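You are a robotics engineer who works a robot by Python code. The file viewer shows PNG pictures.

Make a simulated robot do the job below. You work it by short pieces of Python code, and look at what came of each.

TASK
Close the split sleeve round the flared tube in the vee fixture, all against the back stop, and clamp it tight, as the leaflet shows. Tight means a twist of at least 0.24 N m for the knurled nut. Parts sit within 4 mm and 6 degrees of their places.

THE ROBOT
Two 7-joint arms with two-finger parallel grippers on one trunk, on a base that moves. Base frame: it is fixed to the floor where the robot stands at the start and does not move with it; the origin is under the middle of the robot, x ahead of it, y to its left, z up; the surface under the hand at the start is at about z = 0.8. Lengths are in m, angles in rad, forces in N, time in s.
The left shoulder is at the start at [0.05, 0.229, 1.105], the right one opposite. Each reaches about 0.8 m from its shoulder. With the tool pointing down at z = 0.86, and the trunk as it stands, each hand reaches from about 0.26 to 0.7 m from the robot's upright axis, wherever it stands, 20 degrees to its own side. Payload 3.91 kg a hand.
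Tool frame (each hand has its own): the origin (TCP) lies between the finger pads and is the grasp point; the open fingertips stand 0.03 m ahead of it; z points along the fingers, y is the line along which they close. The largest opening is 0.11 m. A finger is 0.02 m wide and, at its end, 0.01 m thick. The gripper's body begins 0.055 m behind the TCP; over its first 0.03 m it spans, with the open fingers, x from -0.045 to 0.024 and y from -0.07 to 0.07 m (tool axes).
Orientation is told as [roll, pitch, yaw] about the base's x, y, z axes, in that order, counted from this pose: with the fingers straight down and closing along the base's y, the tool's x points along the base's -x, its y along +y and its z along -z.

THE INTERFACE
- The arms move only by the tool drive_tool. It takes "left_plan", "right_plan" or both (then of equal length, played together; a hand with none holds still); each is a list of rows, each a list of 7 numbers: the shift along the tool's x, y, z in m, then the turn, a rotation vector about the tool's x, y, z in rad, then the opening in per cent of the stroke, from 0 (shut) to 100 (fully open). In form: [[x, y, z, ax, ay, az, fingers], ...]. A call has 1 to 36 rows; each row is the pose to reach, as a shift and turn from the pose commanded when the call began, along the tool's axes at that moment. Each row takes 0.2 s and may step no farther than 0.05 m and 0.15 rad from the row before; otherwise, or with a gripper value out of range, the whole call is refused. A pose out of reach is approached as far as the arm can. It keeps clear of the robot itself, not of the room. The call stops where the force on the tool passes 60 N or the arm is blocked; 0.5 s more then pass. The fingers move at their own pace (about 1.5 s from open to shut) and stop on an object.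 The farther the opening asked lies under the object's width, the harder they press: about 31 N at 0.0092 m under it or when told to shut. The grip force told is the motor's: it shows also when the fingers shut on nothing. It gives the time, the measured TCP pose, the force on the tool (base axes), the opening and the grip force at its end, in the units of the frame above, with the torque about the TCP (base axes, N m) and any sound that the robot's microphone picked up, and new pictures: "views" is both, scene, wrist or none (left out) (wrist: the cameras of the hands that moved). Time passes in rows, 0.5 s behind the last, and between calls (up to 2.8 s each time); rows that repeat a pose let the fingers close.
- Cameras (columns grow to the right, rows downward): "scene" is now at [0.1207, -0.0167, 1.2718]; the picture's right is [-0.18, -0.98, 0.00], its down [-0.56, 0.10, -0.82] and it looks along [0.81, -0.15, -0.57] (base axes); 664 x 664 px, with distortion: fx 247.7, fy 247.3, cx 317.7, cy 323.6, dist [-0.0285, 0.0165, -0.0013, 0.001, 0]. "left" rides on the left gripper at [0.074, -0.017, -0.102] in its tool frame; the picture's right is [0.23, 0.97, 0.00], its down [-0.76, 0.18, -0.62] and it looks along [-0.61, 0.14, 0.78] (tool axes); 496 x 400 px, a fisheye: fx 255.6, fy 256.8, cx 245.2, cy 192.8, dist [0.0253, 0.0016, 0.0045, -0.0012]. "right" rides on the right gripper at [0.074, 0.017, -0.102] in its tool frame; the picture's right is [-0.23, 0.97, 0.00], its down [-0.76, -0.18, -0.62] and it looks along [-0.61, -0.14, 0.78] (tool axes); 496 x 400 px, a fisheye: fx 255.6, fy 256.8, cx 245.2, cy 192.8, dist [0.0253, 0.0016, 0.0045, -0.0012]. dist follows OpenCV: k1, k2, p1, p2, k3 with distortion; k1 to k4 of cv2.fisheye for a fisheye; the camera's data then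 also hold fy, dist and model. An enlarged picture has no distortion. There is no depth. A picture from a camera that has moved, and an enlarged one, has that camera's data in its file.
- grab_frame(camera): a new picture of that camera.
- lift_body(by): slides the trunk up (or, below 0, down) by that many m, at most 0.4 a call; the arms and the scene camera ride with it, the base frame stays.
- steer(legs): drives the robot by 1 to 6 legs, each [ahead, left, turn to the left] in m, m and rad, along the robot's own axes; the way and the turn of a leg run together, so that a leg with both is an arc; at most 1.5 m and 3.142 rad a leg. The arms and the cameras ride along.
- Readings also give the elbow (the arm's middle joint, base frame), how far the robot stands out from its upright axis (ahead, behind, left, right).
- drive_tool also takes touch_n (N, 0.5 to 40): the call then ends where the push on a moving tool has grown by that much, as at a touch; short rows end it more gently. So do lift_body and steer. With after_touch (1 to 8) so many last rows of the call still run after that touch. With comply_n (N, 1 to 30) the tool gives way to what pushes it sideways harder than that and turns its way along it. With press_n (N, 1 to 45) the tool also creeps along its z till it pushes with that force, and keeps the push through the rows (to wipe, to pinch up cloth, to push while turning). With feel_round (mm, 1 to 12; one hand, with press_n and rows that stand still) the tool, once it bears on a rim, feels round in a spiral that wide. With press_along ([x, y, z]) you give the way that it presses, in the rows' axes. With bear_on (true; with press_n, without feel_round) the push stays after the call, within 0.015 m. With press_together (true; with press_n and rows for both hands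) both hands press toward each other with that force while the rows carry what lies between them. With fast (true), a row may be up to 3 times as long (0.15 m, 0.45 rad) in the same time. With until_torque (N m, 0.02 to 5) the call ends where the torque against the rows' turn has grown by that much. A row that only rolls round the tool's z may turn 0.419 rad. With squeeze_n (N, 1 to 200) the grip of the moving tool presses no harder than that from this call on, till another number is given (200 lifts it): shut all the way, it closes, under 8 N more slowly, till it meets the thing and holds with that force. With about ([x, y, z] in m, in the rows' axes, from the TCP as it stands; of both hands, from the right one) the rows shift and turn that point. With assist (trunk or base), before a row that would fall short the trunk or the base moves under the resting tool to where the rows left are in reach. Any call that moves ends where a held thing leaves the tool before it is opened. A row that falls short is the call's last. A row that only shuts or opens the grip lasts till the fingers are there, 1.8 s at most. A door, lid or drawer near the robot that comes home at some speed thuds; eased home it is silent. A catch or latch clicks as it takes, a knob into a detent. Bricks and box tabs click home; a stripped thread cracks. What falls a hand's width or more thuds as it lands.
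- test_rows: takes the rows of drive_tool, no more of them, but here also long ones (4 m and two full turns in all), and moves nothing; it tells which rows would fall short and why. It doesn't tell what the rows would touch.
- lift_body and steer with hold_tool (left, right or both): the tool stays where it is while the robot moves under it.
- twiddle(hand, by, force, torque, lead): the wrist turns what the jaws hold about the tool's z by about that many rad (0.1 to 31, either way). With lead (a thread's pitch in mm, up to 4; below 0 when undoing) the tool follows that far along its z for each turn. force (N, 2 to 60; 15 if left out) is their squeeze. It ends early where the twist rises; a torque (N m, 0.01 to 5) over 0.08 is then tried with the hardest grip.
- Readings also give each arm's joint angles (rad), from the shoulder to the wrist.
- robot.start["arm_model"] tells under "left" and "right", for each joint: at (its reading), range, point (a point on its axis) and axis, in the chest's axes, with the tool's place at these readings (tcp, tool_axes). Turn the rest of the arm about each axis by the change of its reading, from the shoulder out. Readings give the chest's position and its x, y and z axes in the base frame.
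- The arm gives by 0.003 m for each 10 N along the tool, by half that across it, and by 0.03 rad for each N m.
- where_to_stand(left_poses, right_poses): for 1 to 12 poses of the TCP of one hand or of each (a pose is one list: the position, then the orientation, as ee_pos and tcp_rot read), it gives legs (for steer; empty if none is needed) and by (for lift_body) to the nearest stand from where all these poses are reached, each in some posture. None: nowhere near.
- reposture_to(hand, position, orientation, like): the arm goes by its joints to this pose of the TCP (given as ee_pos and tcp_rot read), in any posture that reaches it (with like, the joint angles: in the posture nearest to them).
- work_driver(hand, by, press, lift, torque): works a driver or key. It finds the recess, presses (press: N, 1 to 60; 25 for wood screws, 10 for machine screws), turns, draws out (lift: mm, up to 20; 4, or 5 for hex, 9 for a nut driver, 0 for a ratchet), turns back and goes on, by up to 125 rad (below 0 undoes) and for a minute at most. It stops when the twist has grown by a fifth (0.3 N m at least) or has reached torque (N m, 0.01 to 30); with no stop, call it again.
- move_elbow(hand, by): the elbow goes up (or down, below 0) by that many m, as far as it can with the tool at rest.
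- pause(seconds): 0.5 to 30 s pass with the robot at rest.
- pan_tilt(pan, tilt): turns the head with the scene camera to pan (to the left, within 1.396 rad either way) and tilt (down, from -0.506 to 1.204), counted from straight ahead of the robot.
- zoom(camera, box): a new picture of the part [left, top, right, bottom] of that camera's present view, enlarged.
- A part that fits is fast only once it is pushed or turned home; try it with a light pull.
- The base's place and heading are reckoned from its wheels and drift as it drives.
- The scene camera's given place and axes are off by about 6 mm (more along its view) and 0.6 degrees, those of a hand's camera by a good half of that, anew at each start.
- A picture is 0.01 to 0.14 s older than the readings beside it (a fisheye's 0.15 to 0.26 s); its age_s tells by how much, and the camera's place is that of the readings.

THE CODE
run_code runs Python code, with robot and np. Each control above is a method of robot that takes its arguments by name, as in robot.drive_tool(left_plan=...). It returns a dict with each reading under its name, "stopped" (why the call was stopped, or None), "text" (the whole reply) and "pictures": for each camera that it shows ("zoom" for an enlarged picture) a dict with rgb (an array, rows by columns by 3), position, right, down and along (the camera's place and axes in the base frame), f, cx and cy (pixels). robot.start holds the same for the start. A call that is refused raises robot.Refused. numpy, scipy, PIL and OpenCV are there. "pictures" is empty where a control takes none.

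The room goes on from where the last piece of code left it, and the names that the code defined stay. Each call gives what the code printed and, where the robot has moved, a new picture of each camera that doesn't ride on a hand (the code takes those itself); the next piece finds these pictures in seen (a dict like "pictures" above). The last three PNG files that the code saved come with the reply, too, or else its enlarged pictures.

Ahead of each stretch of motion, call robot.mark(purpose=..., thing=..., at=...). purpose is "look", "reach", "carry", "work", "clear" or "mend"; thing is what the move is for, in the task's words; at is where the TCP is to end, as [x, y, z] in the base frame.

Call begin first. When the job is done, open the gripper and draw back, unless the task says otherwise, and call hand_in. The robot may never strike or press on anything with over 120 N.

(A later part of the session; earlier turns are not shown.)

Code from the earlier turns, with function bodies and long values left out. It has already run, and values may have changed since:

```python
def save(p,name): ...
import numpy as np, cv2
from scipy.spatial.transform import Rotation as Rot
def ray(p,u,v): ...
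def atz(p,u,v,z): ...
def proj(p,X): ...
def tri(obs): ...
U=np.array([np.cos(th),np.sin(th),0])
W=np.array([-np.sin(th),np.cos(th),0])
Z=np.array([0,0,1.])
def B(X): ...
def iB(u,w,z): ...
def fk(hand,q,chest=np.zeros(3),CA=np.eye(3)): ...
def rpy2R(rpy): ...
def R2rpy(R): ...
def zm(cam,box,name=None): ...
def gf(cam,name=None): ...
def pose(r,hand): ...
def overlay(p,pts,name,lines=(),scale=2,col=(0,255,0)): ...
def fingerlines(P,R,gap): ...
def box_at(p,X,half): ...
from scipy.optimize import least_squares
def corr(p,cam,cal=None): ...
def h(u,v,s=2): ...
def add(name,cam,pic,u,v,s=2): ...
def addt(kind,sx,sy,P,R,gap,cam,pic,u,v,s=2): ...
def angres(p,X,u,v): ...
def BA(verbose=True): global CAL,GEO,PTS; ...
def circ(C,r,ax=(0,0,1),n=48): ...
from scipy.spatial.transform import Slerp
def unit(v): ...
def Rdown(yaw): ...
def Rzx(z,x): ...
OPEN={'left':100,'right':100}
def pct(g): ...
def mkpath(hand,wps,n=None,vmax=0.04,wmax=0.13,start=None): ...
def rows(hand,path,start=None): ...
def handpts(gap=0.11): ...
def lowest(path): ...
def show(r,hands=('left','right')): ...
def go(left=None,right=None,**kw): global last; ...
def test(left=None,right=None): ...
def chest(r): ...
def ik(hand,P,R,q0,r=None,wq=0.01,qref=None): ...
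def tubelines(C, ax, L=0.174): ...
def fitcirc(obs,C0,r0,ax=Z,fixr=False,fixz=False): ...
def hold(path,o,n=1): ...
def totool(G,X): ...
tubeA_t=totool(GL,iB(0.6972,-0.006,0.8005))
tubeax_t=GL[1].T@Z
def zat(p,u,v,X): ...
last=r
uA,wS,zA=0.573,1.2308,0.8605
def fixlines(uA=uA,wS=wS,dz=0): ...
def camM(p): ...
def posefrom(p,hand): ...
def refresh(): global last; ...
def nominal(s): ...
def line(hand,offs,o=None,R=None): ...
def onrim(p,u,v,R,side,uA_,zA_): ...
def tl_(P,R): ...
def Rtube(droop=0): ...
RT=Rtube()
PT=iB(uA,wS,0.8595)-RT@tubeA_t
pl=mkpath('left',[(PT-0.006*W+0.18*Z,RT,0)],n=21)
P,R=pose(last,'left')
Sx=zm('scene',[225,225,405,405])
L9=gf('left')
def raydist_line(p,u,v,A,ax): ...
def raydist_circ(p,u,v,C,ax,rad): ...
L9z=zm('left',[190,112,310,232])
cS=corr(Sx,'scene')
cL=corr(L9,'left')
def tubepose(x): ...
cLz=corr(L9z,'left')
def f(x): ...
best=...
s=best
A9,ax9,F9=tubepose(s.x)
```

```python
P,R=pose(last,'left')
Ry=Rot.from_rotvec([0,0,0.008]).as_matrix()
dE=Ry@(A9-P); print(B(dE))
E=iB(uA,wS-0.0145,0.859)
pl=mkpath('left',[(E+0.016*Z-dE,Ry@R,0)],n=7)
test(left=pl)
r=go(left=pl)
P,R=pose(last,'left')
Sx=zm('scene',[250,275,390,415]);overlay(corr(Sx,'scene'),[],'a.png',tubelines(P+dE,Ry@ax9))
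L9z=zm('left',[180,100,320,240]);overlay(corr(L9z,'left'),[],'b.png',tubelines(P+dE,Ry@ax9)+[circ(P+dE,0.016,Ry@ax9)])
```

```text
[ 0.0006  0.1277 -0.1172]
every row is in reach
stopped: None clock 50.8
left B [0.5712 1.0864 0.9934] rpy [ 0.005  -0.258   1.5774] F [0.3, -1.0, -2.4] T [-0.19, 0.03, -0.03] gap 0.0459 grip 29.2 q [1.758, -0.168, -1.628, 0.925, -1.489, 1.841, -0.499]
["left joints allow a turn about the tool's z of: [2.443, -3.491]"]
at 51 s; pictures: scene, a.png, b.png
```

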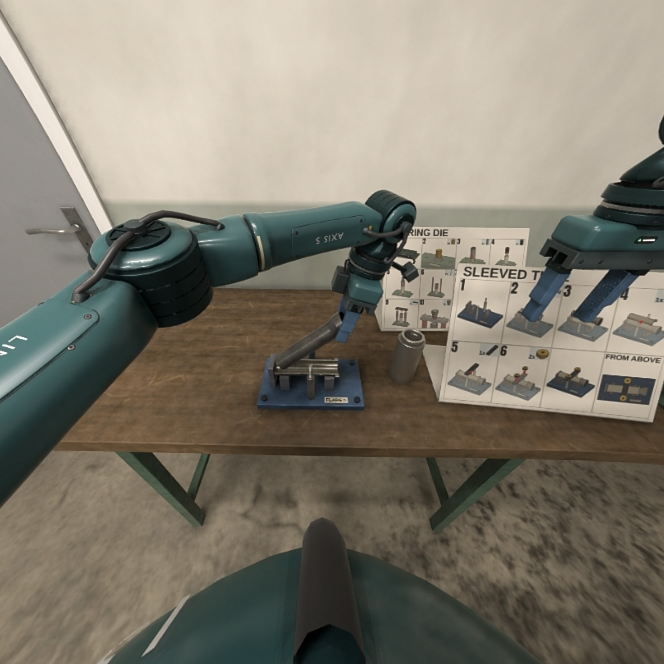

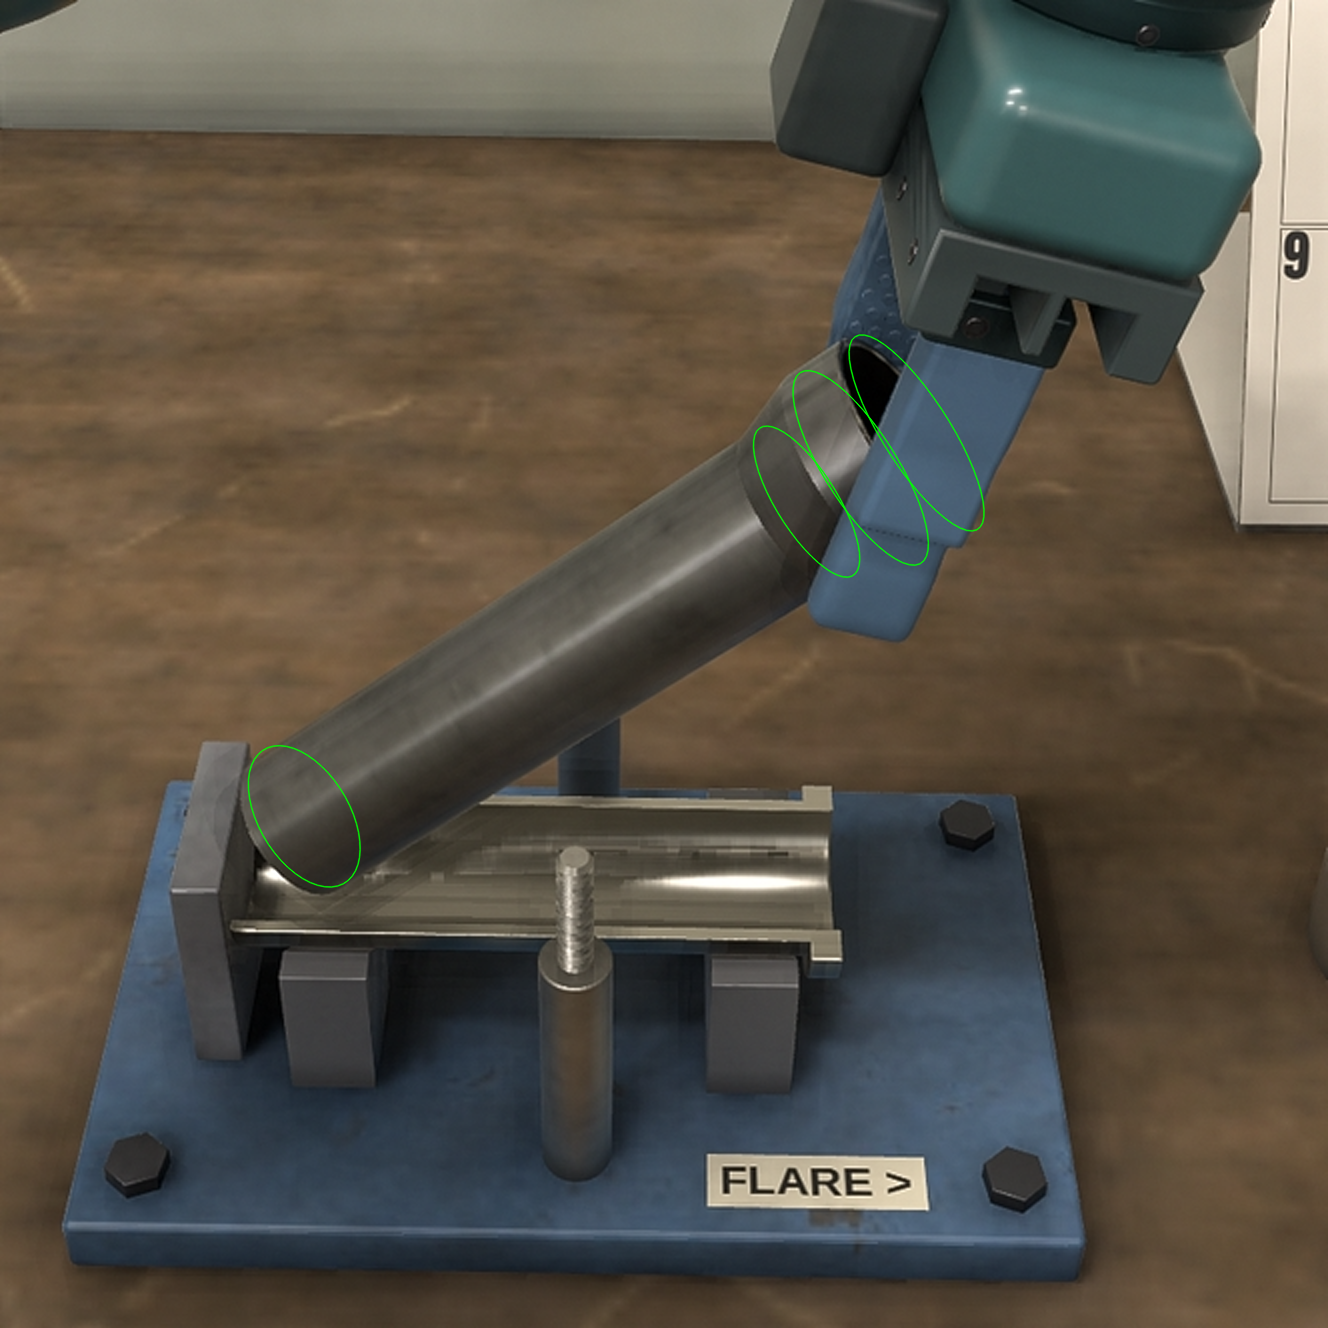

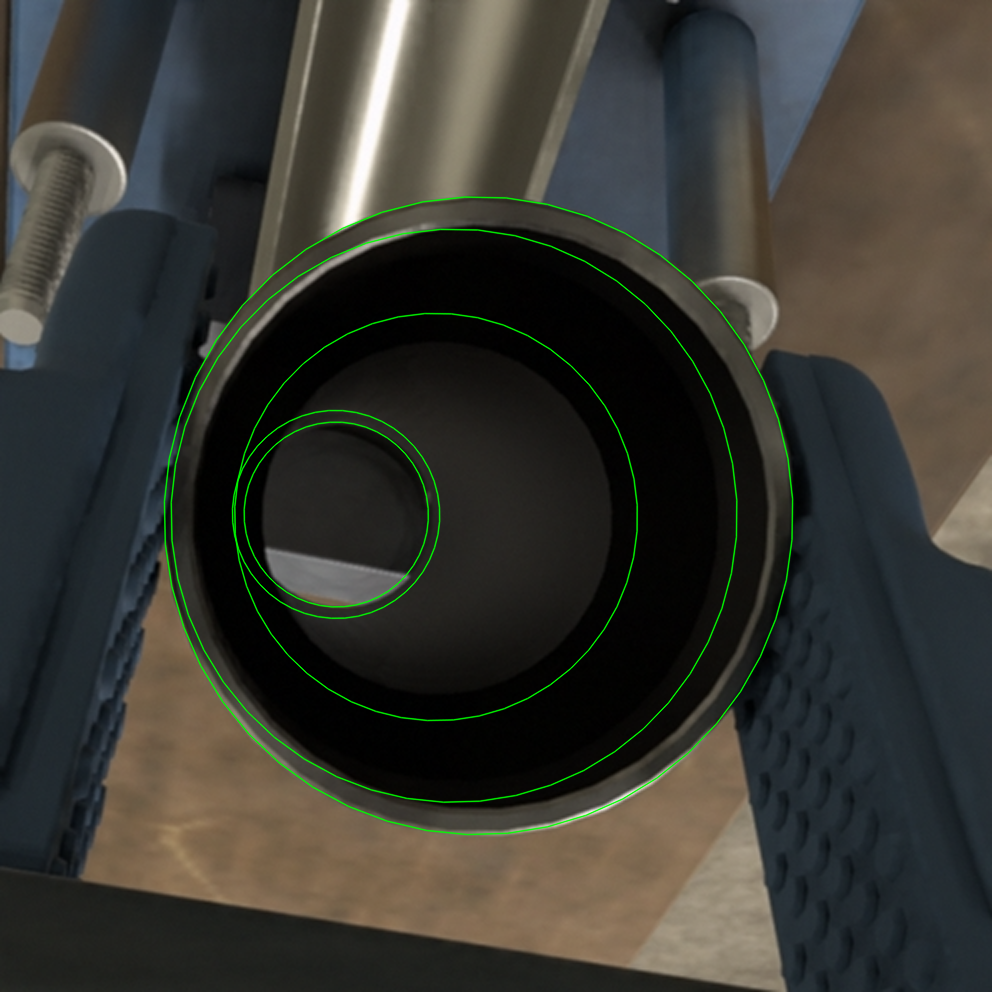

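```python
P,R=pose(last,'left')
t0=0.7084
base=P+0.001*U-0.0165*Z
def arc(t): return base+0.167*(-W*(np.cos(t)-np.cos(t0))+Z*(np.sin(t)-np.sin(t0)))
pl=[(P+0.001*U*k/4-0.0165*Z*k/4,R,0) for k in (1,2,3,4)]
ts=list(np.linspace(t0,0.06,23)[1:])+[0.04,0.025,0.012]
pl+=[(arc(t),R,0) for t in ts]
test(left=pl); print(B(pl[-1][0]))
r=go(left=pl,touch_n=12)
P,R=pose(last,'left')
Sx=zm('scene',[260,310,380,420]);overlay(corr(Sx,'scene'),[],'a.png',tubelines(E,-W))
L9=gf('left');overlay(corr(L9,'left'),[],'b.png')
```

```text
every row is in reach
[0.5722 1.0463 0.8703]
stopped: None clock 57.1
left B [0.5719 1.0459 0.871 ] rpy [ 0.003  -0.27    1.5734] F [1.3, -1.5, -0.4] T [0.21, -0.03, -0.2] gap 0.0459 grip 30.1 q [1.538, -0.349, -1.758, 0.693, -1.59, 1.67, -0.539]
["left joints allow a turn about the tool's z of: [2.443, -3.491]"]
at 57 s; pictures: scene, a.png, b.png
```

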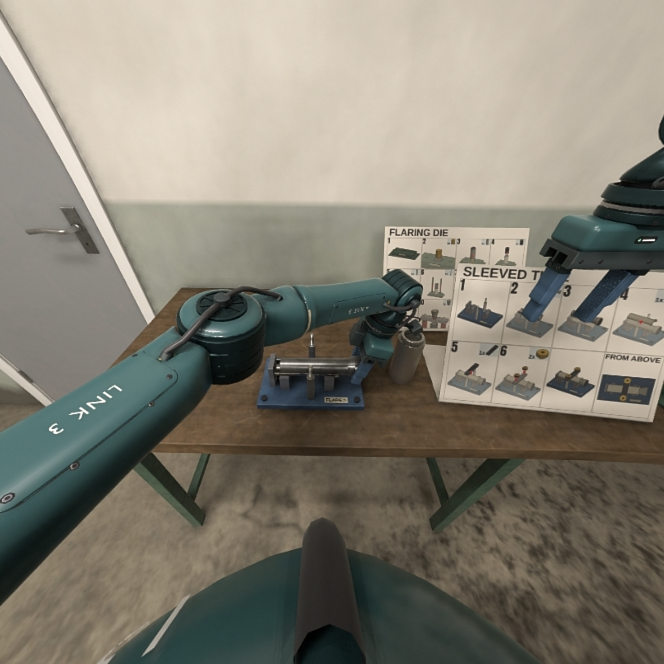

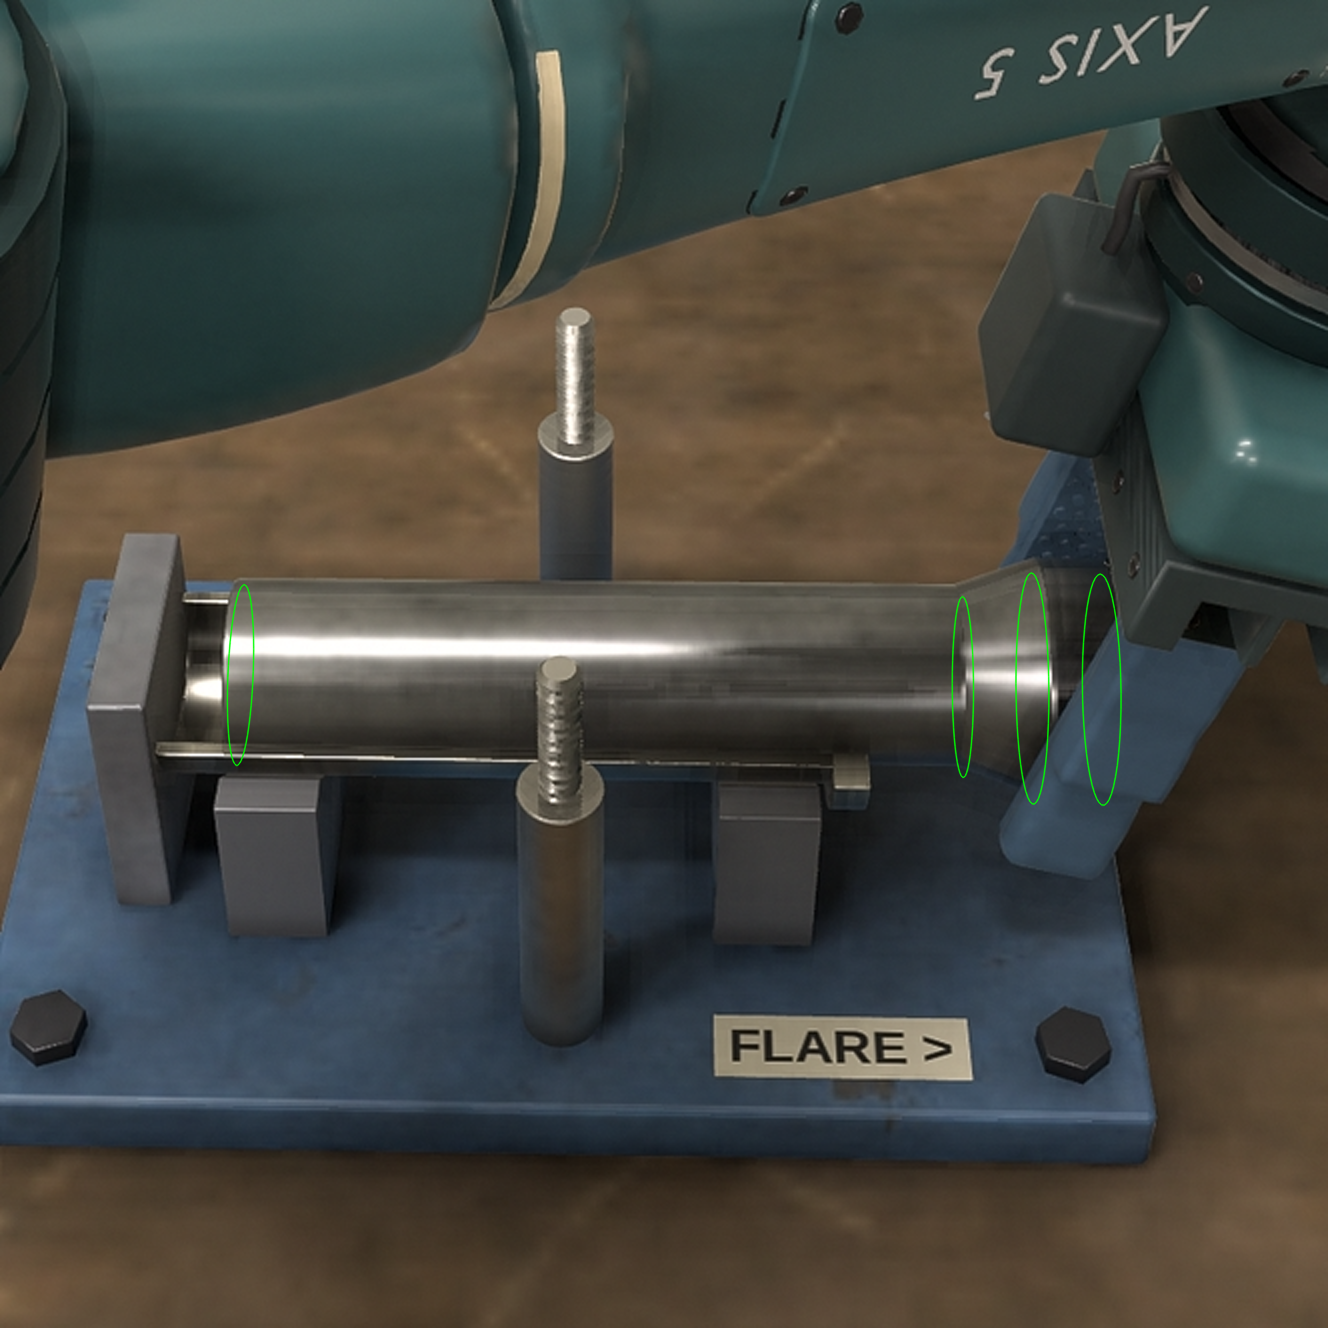

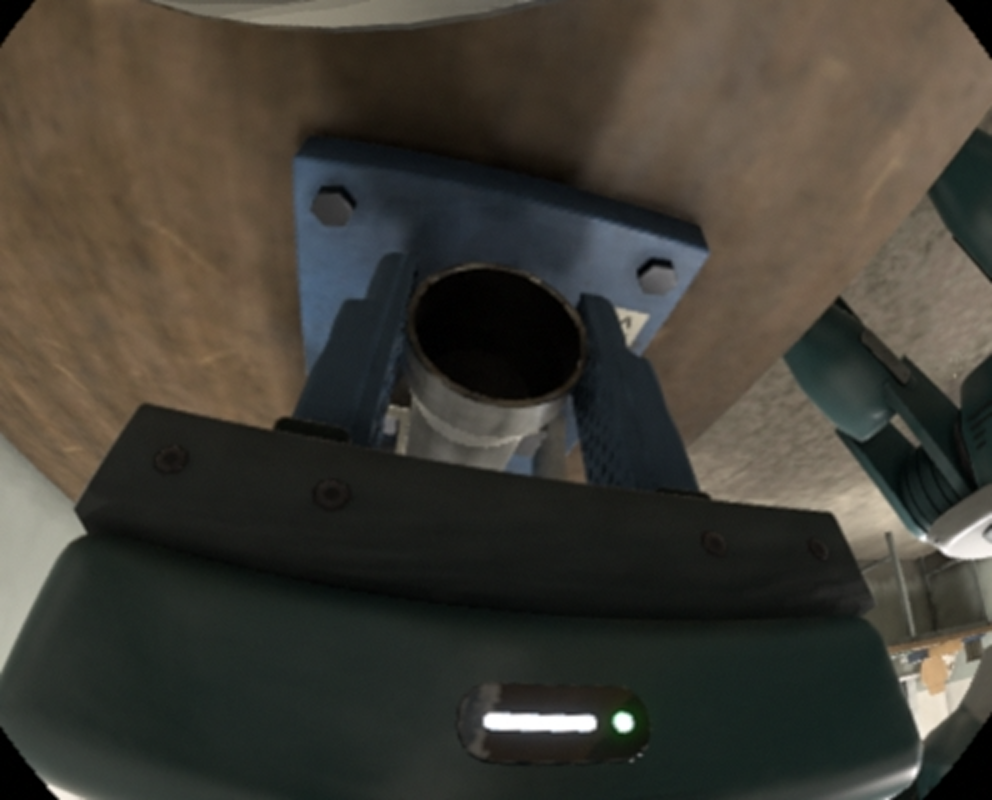

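```python
P,R=pose(last,'left')
ds=[0.002,0.0045,0.007,0.009,0.0108]+list(0.0108+0.0008*np.arange(1,9))
pl=[(P+d*W-0.0028*min(1,d/0.01)*Z+0.0004*min(1,d/0.005)*U,Rot.from_rotvec([0,0,-0.007*min(1,d/0.005)]).as_matrix()@R,0) for d in ds]
r=go(left=pl,touch_n=7)
Sx=zm('scene',[262,330,372,420]);overlay(corr(Sx,'scene'),[],'a.png',tubelines(iB(uA,wS,0.8595),-W))
```

```text
stopped: stopped in row 9 (left hand): the force on the tool changed by as much as was asked; the commanded pose now lies on the row's line, as far along as the tool got clock 59.4
left B [0.573  1.0581 0.8705] rpy [ 0.002  -0.262   1.5734] F [-2.2, 2.0, 0.4] T [-0.08, 0.01, 0.07] gap 0.0459 grip 29.5 q [1.543, -0.29, -1.756, 0.782, -1.592, 1.658, -0.508]
["left joints allow a turn about the tool's z of: [2.443, -3.491]", "stopped in row 9 (left hand): the force on the tool changed by as much as was asked; the commanded pose now lies on the row's line, as far along as the tool got"]
at 59 s; pictures: scene, a.png
```

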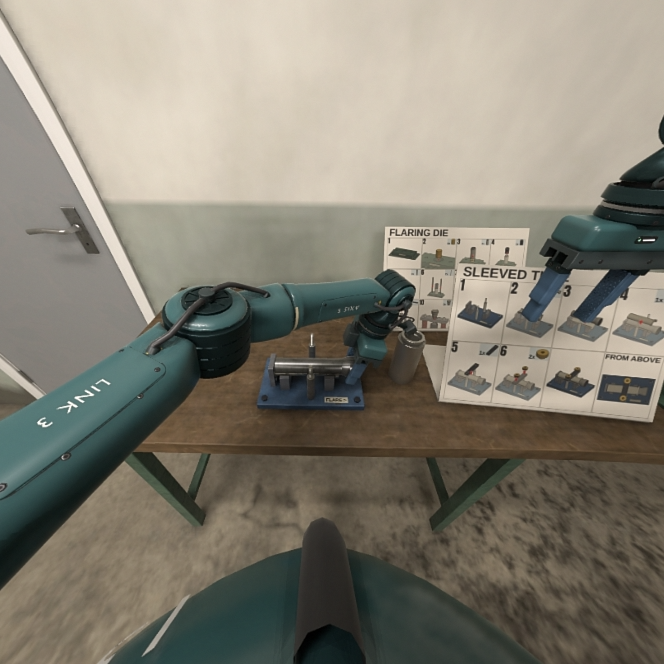

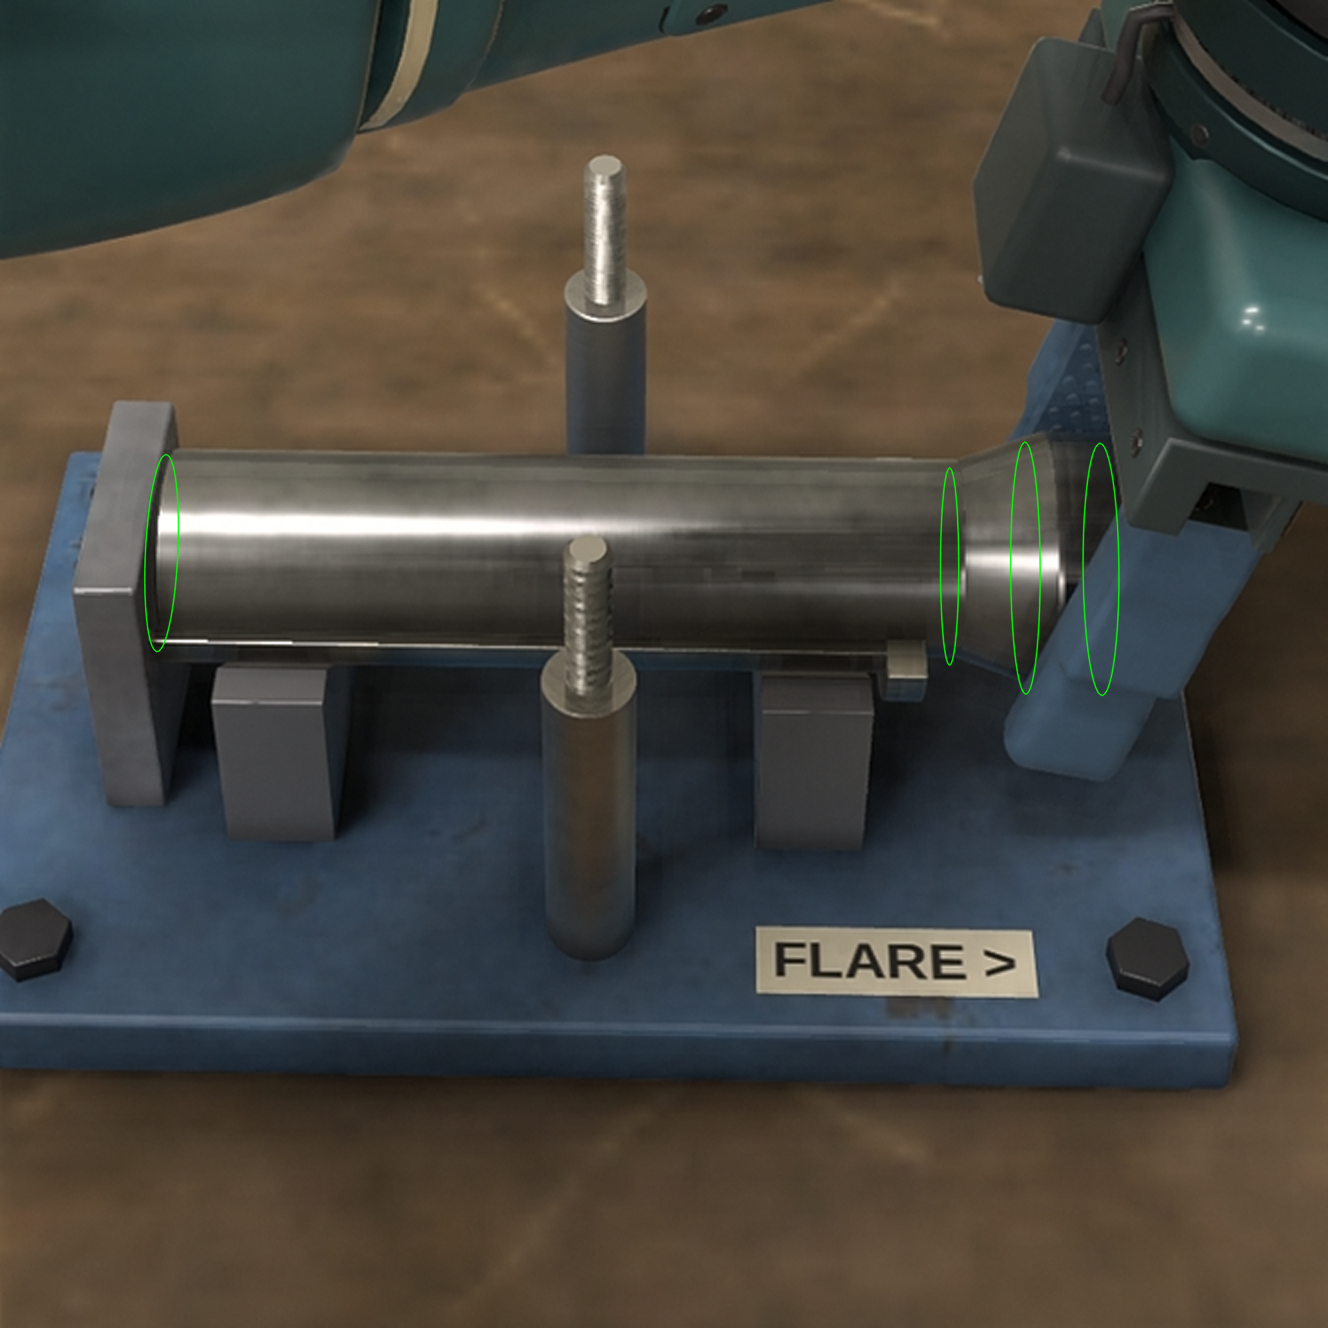

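```python
r=go(left=line('left',[d*W-0.0004*U for d in (0.0012,0.0024,0.0024,0.0024)]))
Sx=zm('scene',[262,330,372,420]);overlay(corr(Sx,'scene'),[],'a.png',tubelines(iB(uA,wS,0.8605),-W))
```

```text
stopped: None clock 60.2
left B [0.5727 1.0582 0.8703] rpy [-0.004  -0.263   1.5754] F [-1.0, -1.5, 4.2] T [-0.01, 0.02, 0.04] gap 0.0459 grip 29.7 q [1.545, -0.284, -1.756, 0.791, -1.593, 1.656, -0.504]
['left_mean force: [-1.43, -2.06, 3.63]', 'right_mean force: [-0.05, 0.19, 0.45]', "left joints allow a turn about the tool's z of: [2.443, -3.491]"]
at 60 s; pictures: scene, a.png
```

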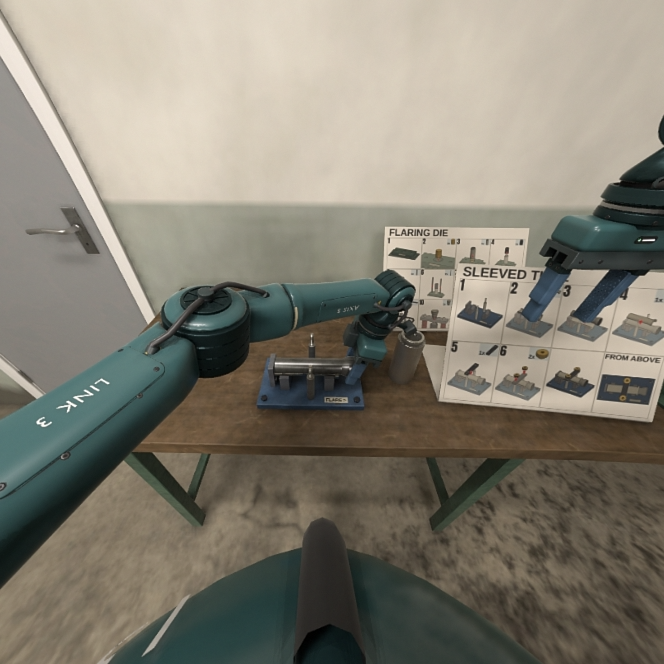

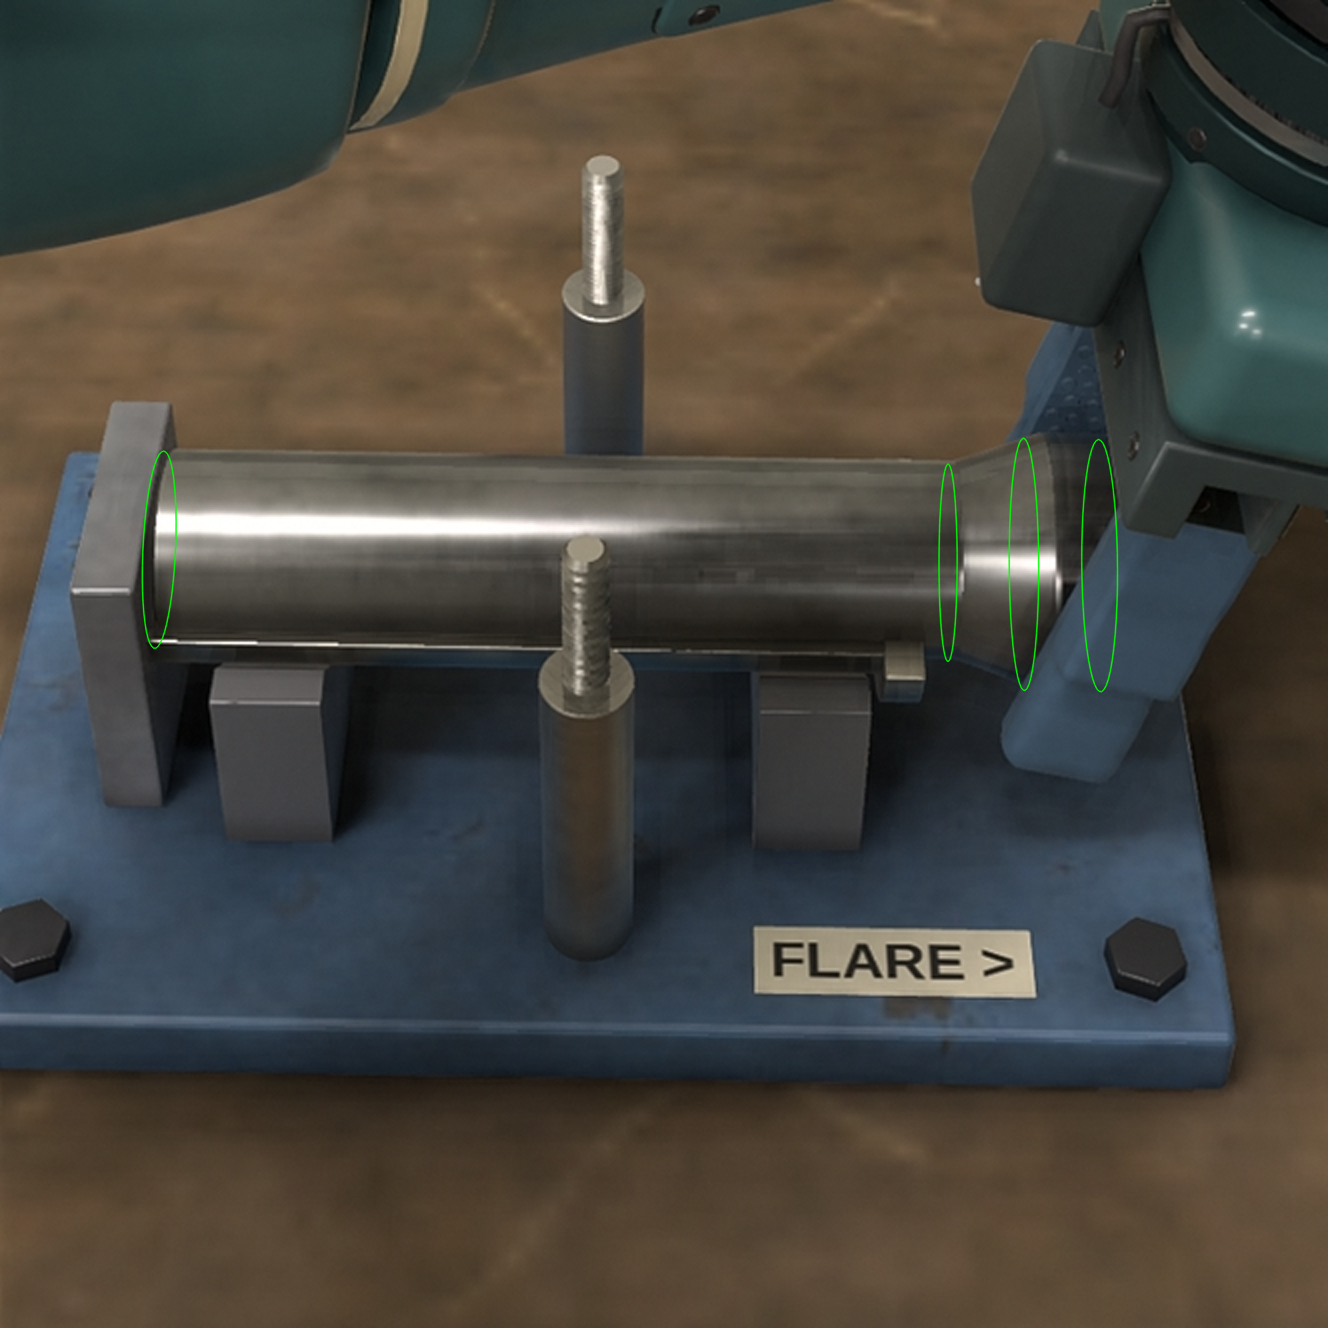

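```python
r=go(left=line('left',[d*W+0.0008*Z-0.0003*U for d in (0.0012,0.0024,0.0036,0.0042,0.0042,0.0042)]))
Sx=zm('scene',[262,330,372,420]);overlay(corr(Sx,'scene'),[],'a.png',tubelines(iB(uA,wS,0.8605),-W))
```

```text
stopped: None clock 61.6
left B [0.5712 1.0606 0.8706] rpy [-0.003  -0.261   1.5724] F [-1.1, -9.9, -1.5] T [0.03, -0.02, 0.05] gap 0.0459 grip 29.3 q [1.546, -0.272, -1.756, 0.81, -1.592, 1.655, -0.499]
['left_mean force: [-2.41, -6.79, -0.78]', 'right_mean force: [0.11, 0.26, 0.08]', "left joints allow a turn about the tool's z of: [2.443, -3.491]"]
at 62 s; pictures: scene, a.png
```

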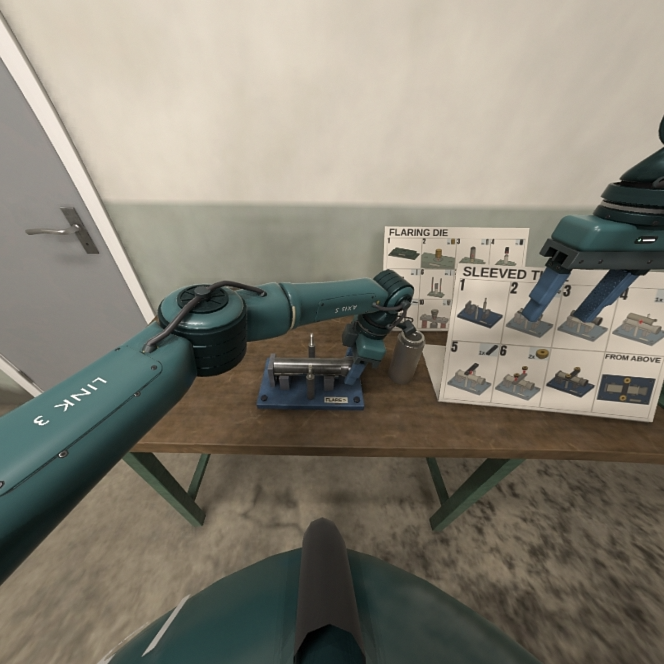

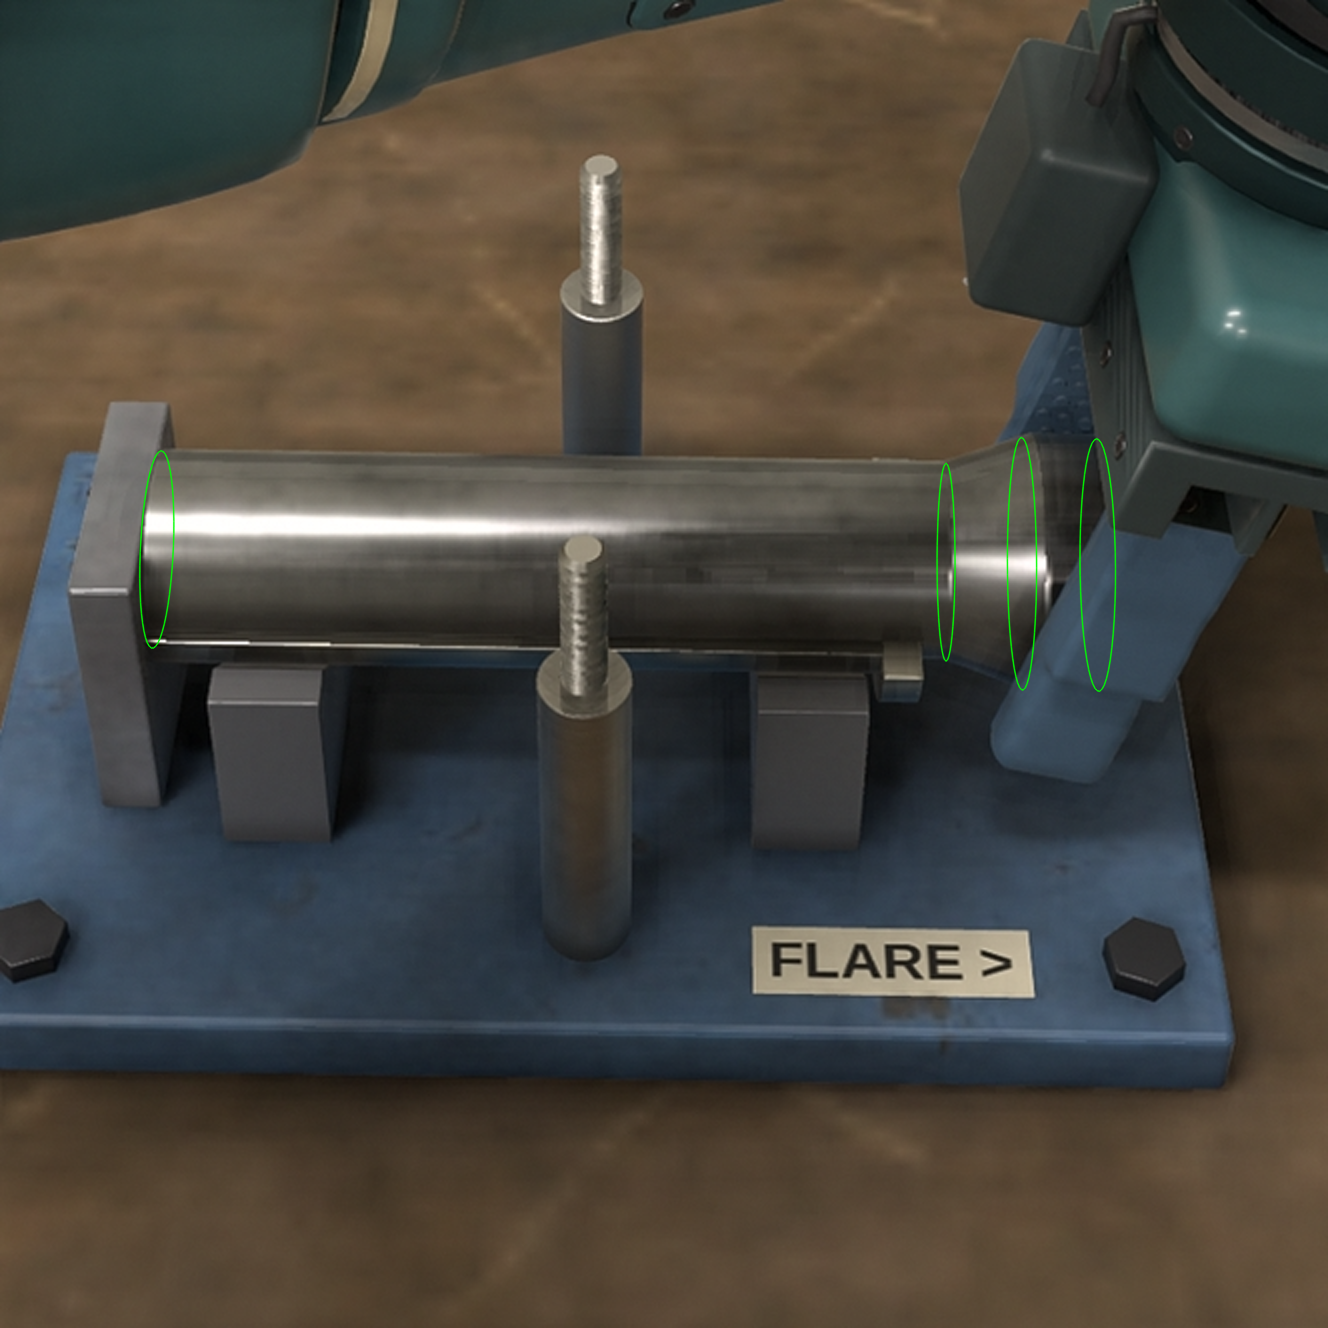

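```python
P0,R0_=pose(last,'left')
robot.mark(purpose='clear',thing='flared tube',at=iB(0.49,1.27,1.08).tolist())
OPEN['left']=60
pl=[(P0-0.001*W,R0_,60)]+mkpath('left',[(P0+0.075*Z-0.008*W,R0_,60),(iB(0.55,1.10,1.01),Slerp([0,1],Rot.from_matrix([R0_,Rdown(0)]))(0.3).as_matrix(),55),(iB(0.49,1.27,1.08),Rdown(0),45)],n=17)
test(left=pl);print(lowest(pl))
r=go(left=pl)
S10f=zm('scene',[262,335,362,415]); overlay(S10f,[],'b.png')
```

```text
every row is in reach
[[0.527, 1.058, 0.839], [0.528, 1.056, 0.852], [0.528, 1.052, 0.881], [0.527, 1.051, 0.914], [0.611, 1.05, 0.935], [0.602, 1.057, 0.952], [0.593, 1.068, 0.966], [0.583, 1.079, 0.978], [0.573, 1.09, 0.989], [0.562, 1.103, 0.999], [0.551, 1.116, 1.01], [0.54, 1.132, 1.019], [0.528, 1.149, 1.028], [0.517, 1.168, 1.036], [0.504, 1.188, 1.042], [0.492, 1.21, 1.047], [0.484, 1.227, 1.049], [0.5, 1.245, 1.05]]
stopped: None clock 65.8
left B [0.4911 1.2741 1.0769] rpy [-0.009   0.003  -0.0036] F [-0.7, -0.3, -0.3] T [-0.01, 0.01, 0.0] gap 0.0493 grip 0.0 q [1.878, 0.646, -1.443, 1.772, -1.255, 1.813, -1.972]
["left joints allow a turn about the tool's z of: [1.047, -5.411]"]
at 66 s; pictures: scene, b.png
```

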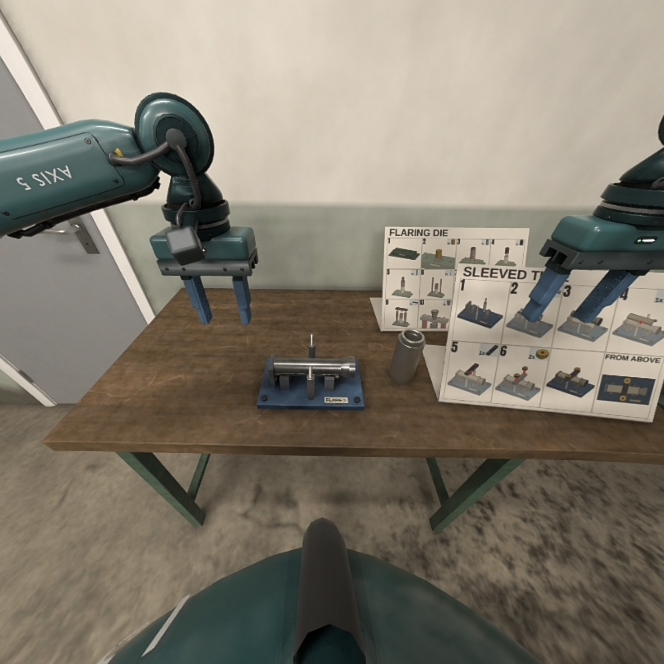

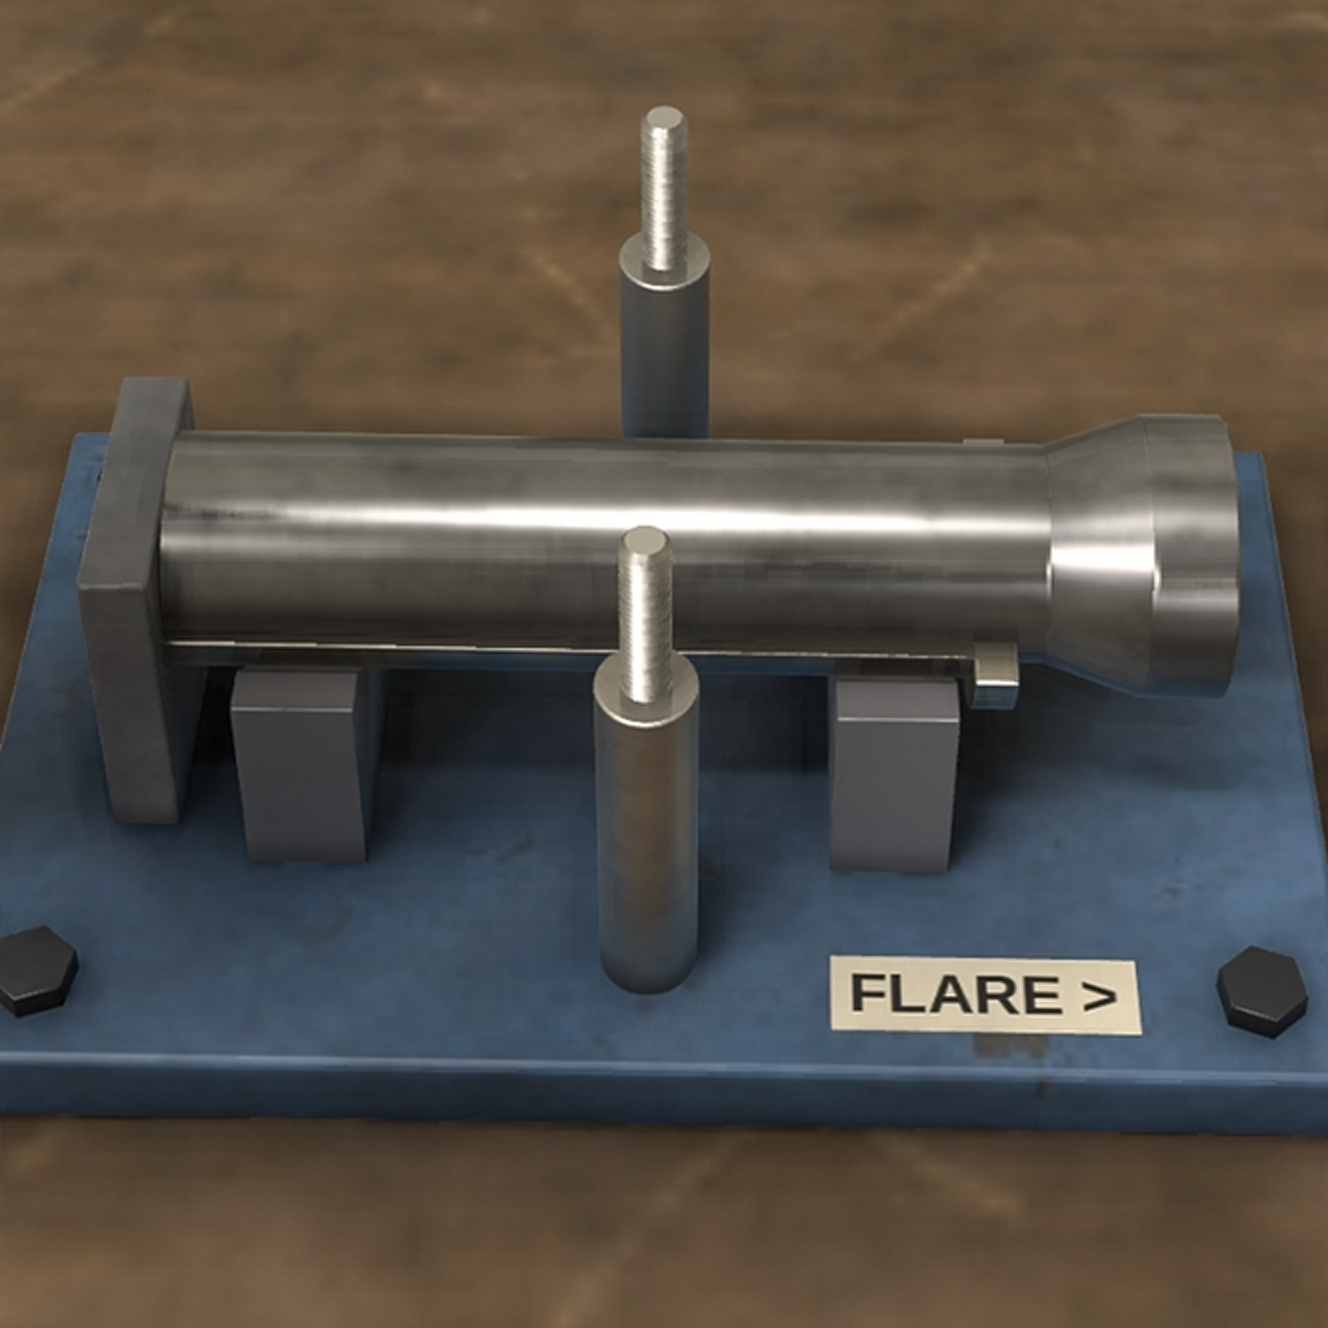

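```python
R10=gf('right');L10=gf('left')
Xc=iB(uA,1.10,0.86)
print(proj(R10,Xc),proj(L10,Xc))
b=box_at(R10,Xc,32);b=[max(0,b[0]),max(0,b[1]),min(496,b[2]),min(400,b[3])]
R10z=zm('right',b);overlay(R10z,[],'a.png')
L10z=zm('left',box_at(L10,iB(uA,1.15,0.86),70));overlay(L10z,[],'b.png')
```

```text
[[436.8777 110.0231]] [[113.7215 117.2479]]
at 66 s; pictures: a.png, b.png
```

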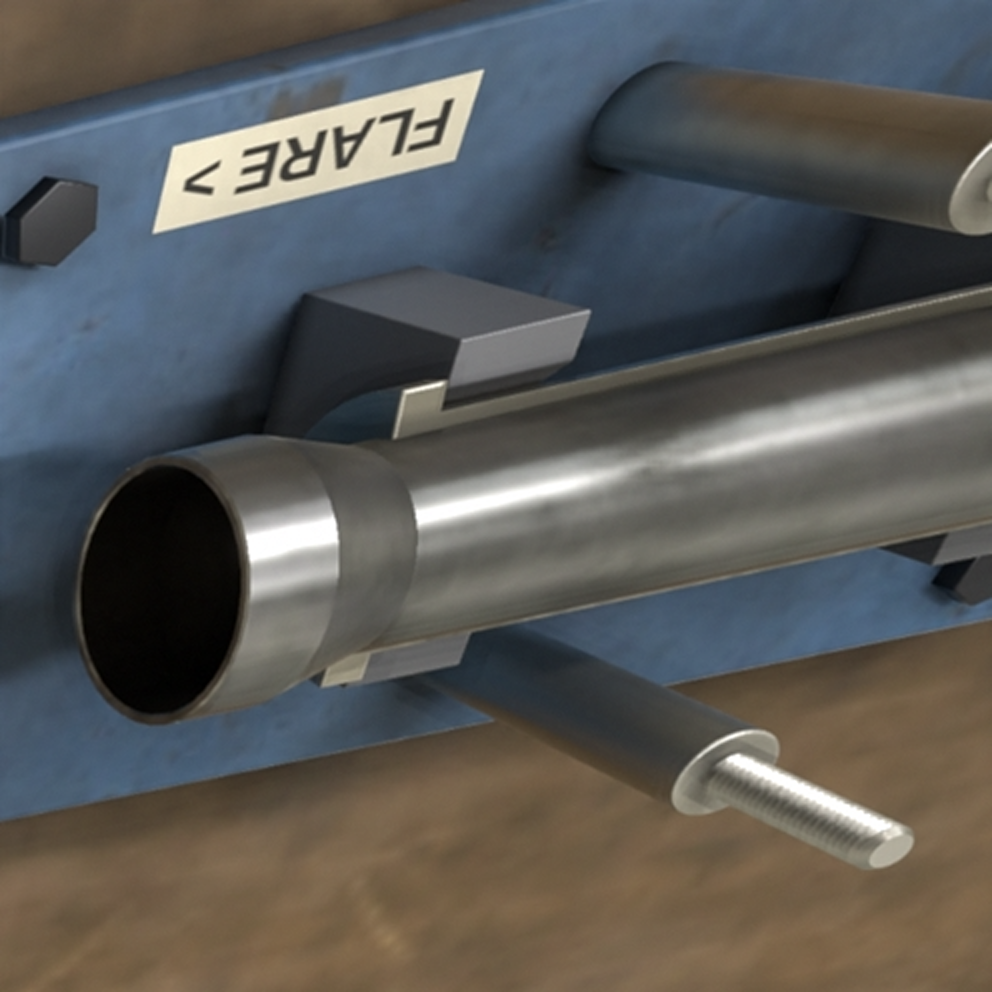

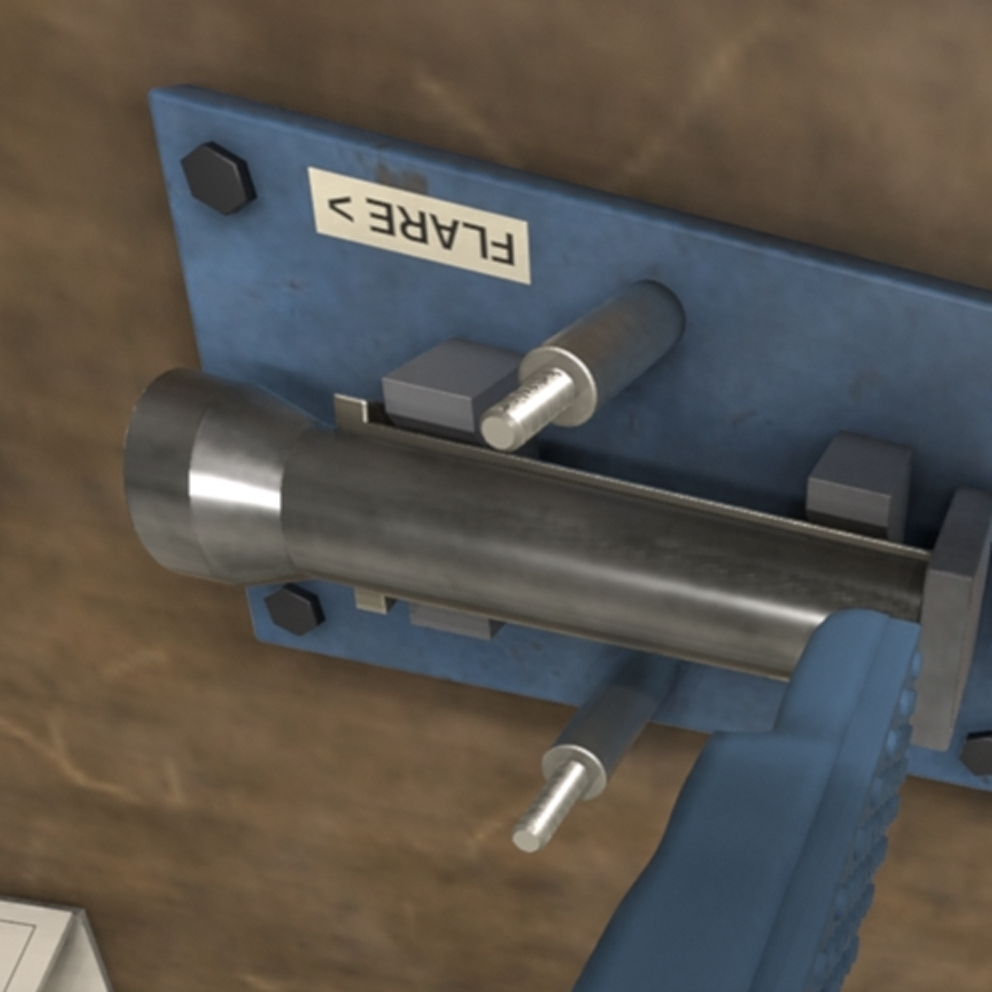

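```python
cR=corr(R10z,'right');cL=corr(L10z,'left');cS=corr(S10f,'scene')
for n,l in dict(colN=[(cR,403,389),(cL,335,394),(cS,1019,683)],colF=[(cR,321,688),(cL,357,607),(cS,1002,439)],
  colN2=[(cR,446,380),(cL,366,401),(cS,977,682)],colF2=[(cR,361,680),(cL,385,614),(cS,963,439)],
  veeN=[(cR,460,339),(cL,383,377),(cS,958,721)],veeF=[(cR,366,683),(cL,411,623)],
  studF=[(cR,890,851),(cL,526,840),(cS,664,117)],studN=[(cL,499,432),(cS,645,541)],
  lab=[(cR,484,69),(cL,528,222),(cS,832,1029)]).items():
    X,e=tri([(p,)+h(u,v) for p,u,v in l]);print(n,B(X),np.array(e)*1000)
```

```text
colN [0.5449 1.0904 0.8606] [0.5197 0.416  0.1279]
colF [0.5961 1.0903 0.8647] [0.8964 0.6548 0.5312]
colN2 [0.545  1.0972 0.8605] [0.5672 0.4837 0.1243]
colF2 [0.5962 1.0971 0.8647] [0.8552 0.522  0.6624]
veeN [0.5399 1.1001 0.857 ] [0.5915 0.5148 0.2643]
veeF [0.5994 1.1011 0.8614] [0.548 0.548]
studF [0.6177 1.1495 0.9178] [0.6161 0.4127 0.4684]
studN [0.5223 1.1498 0.9162] [0.0703 0.0703]
lab [0.5093 1.1199 0.8181] [0.6139 0.3872 0.2451]
at 66 s; pictures: none, as the robot has not moved
```

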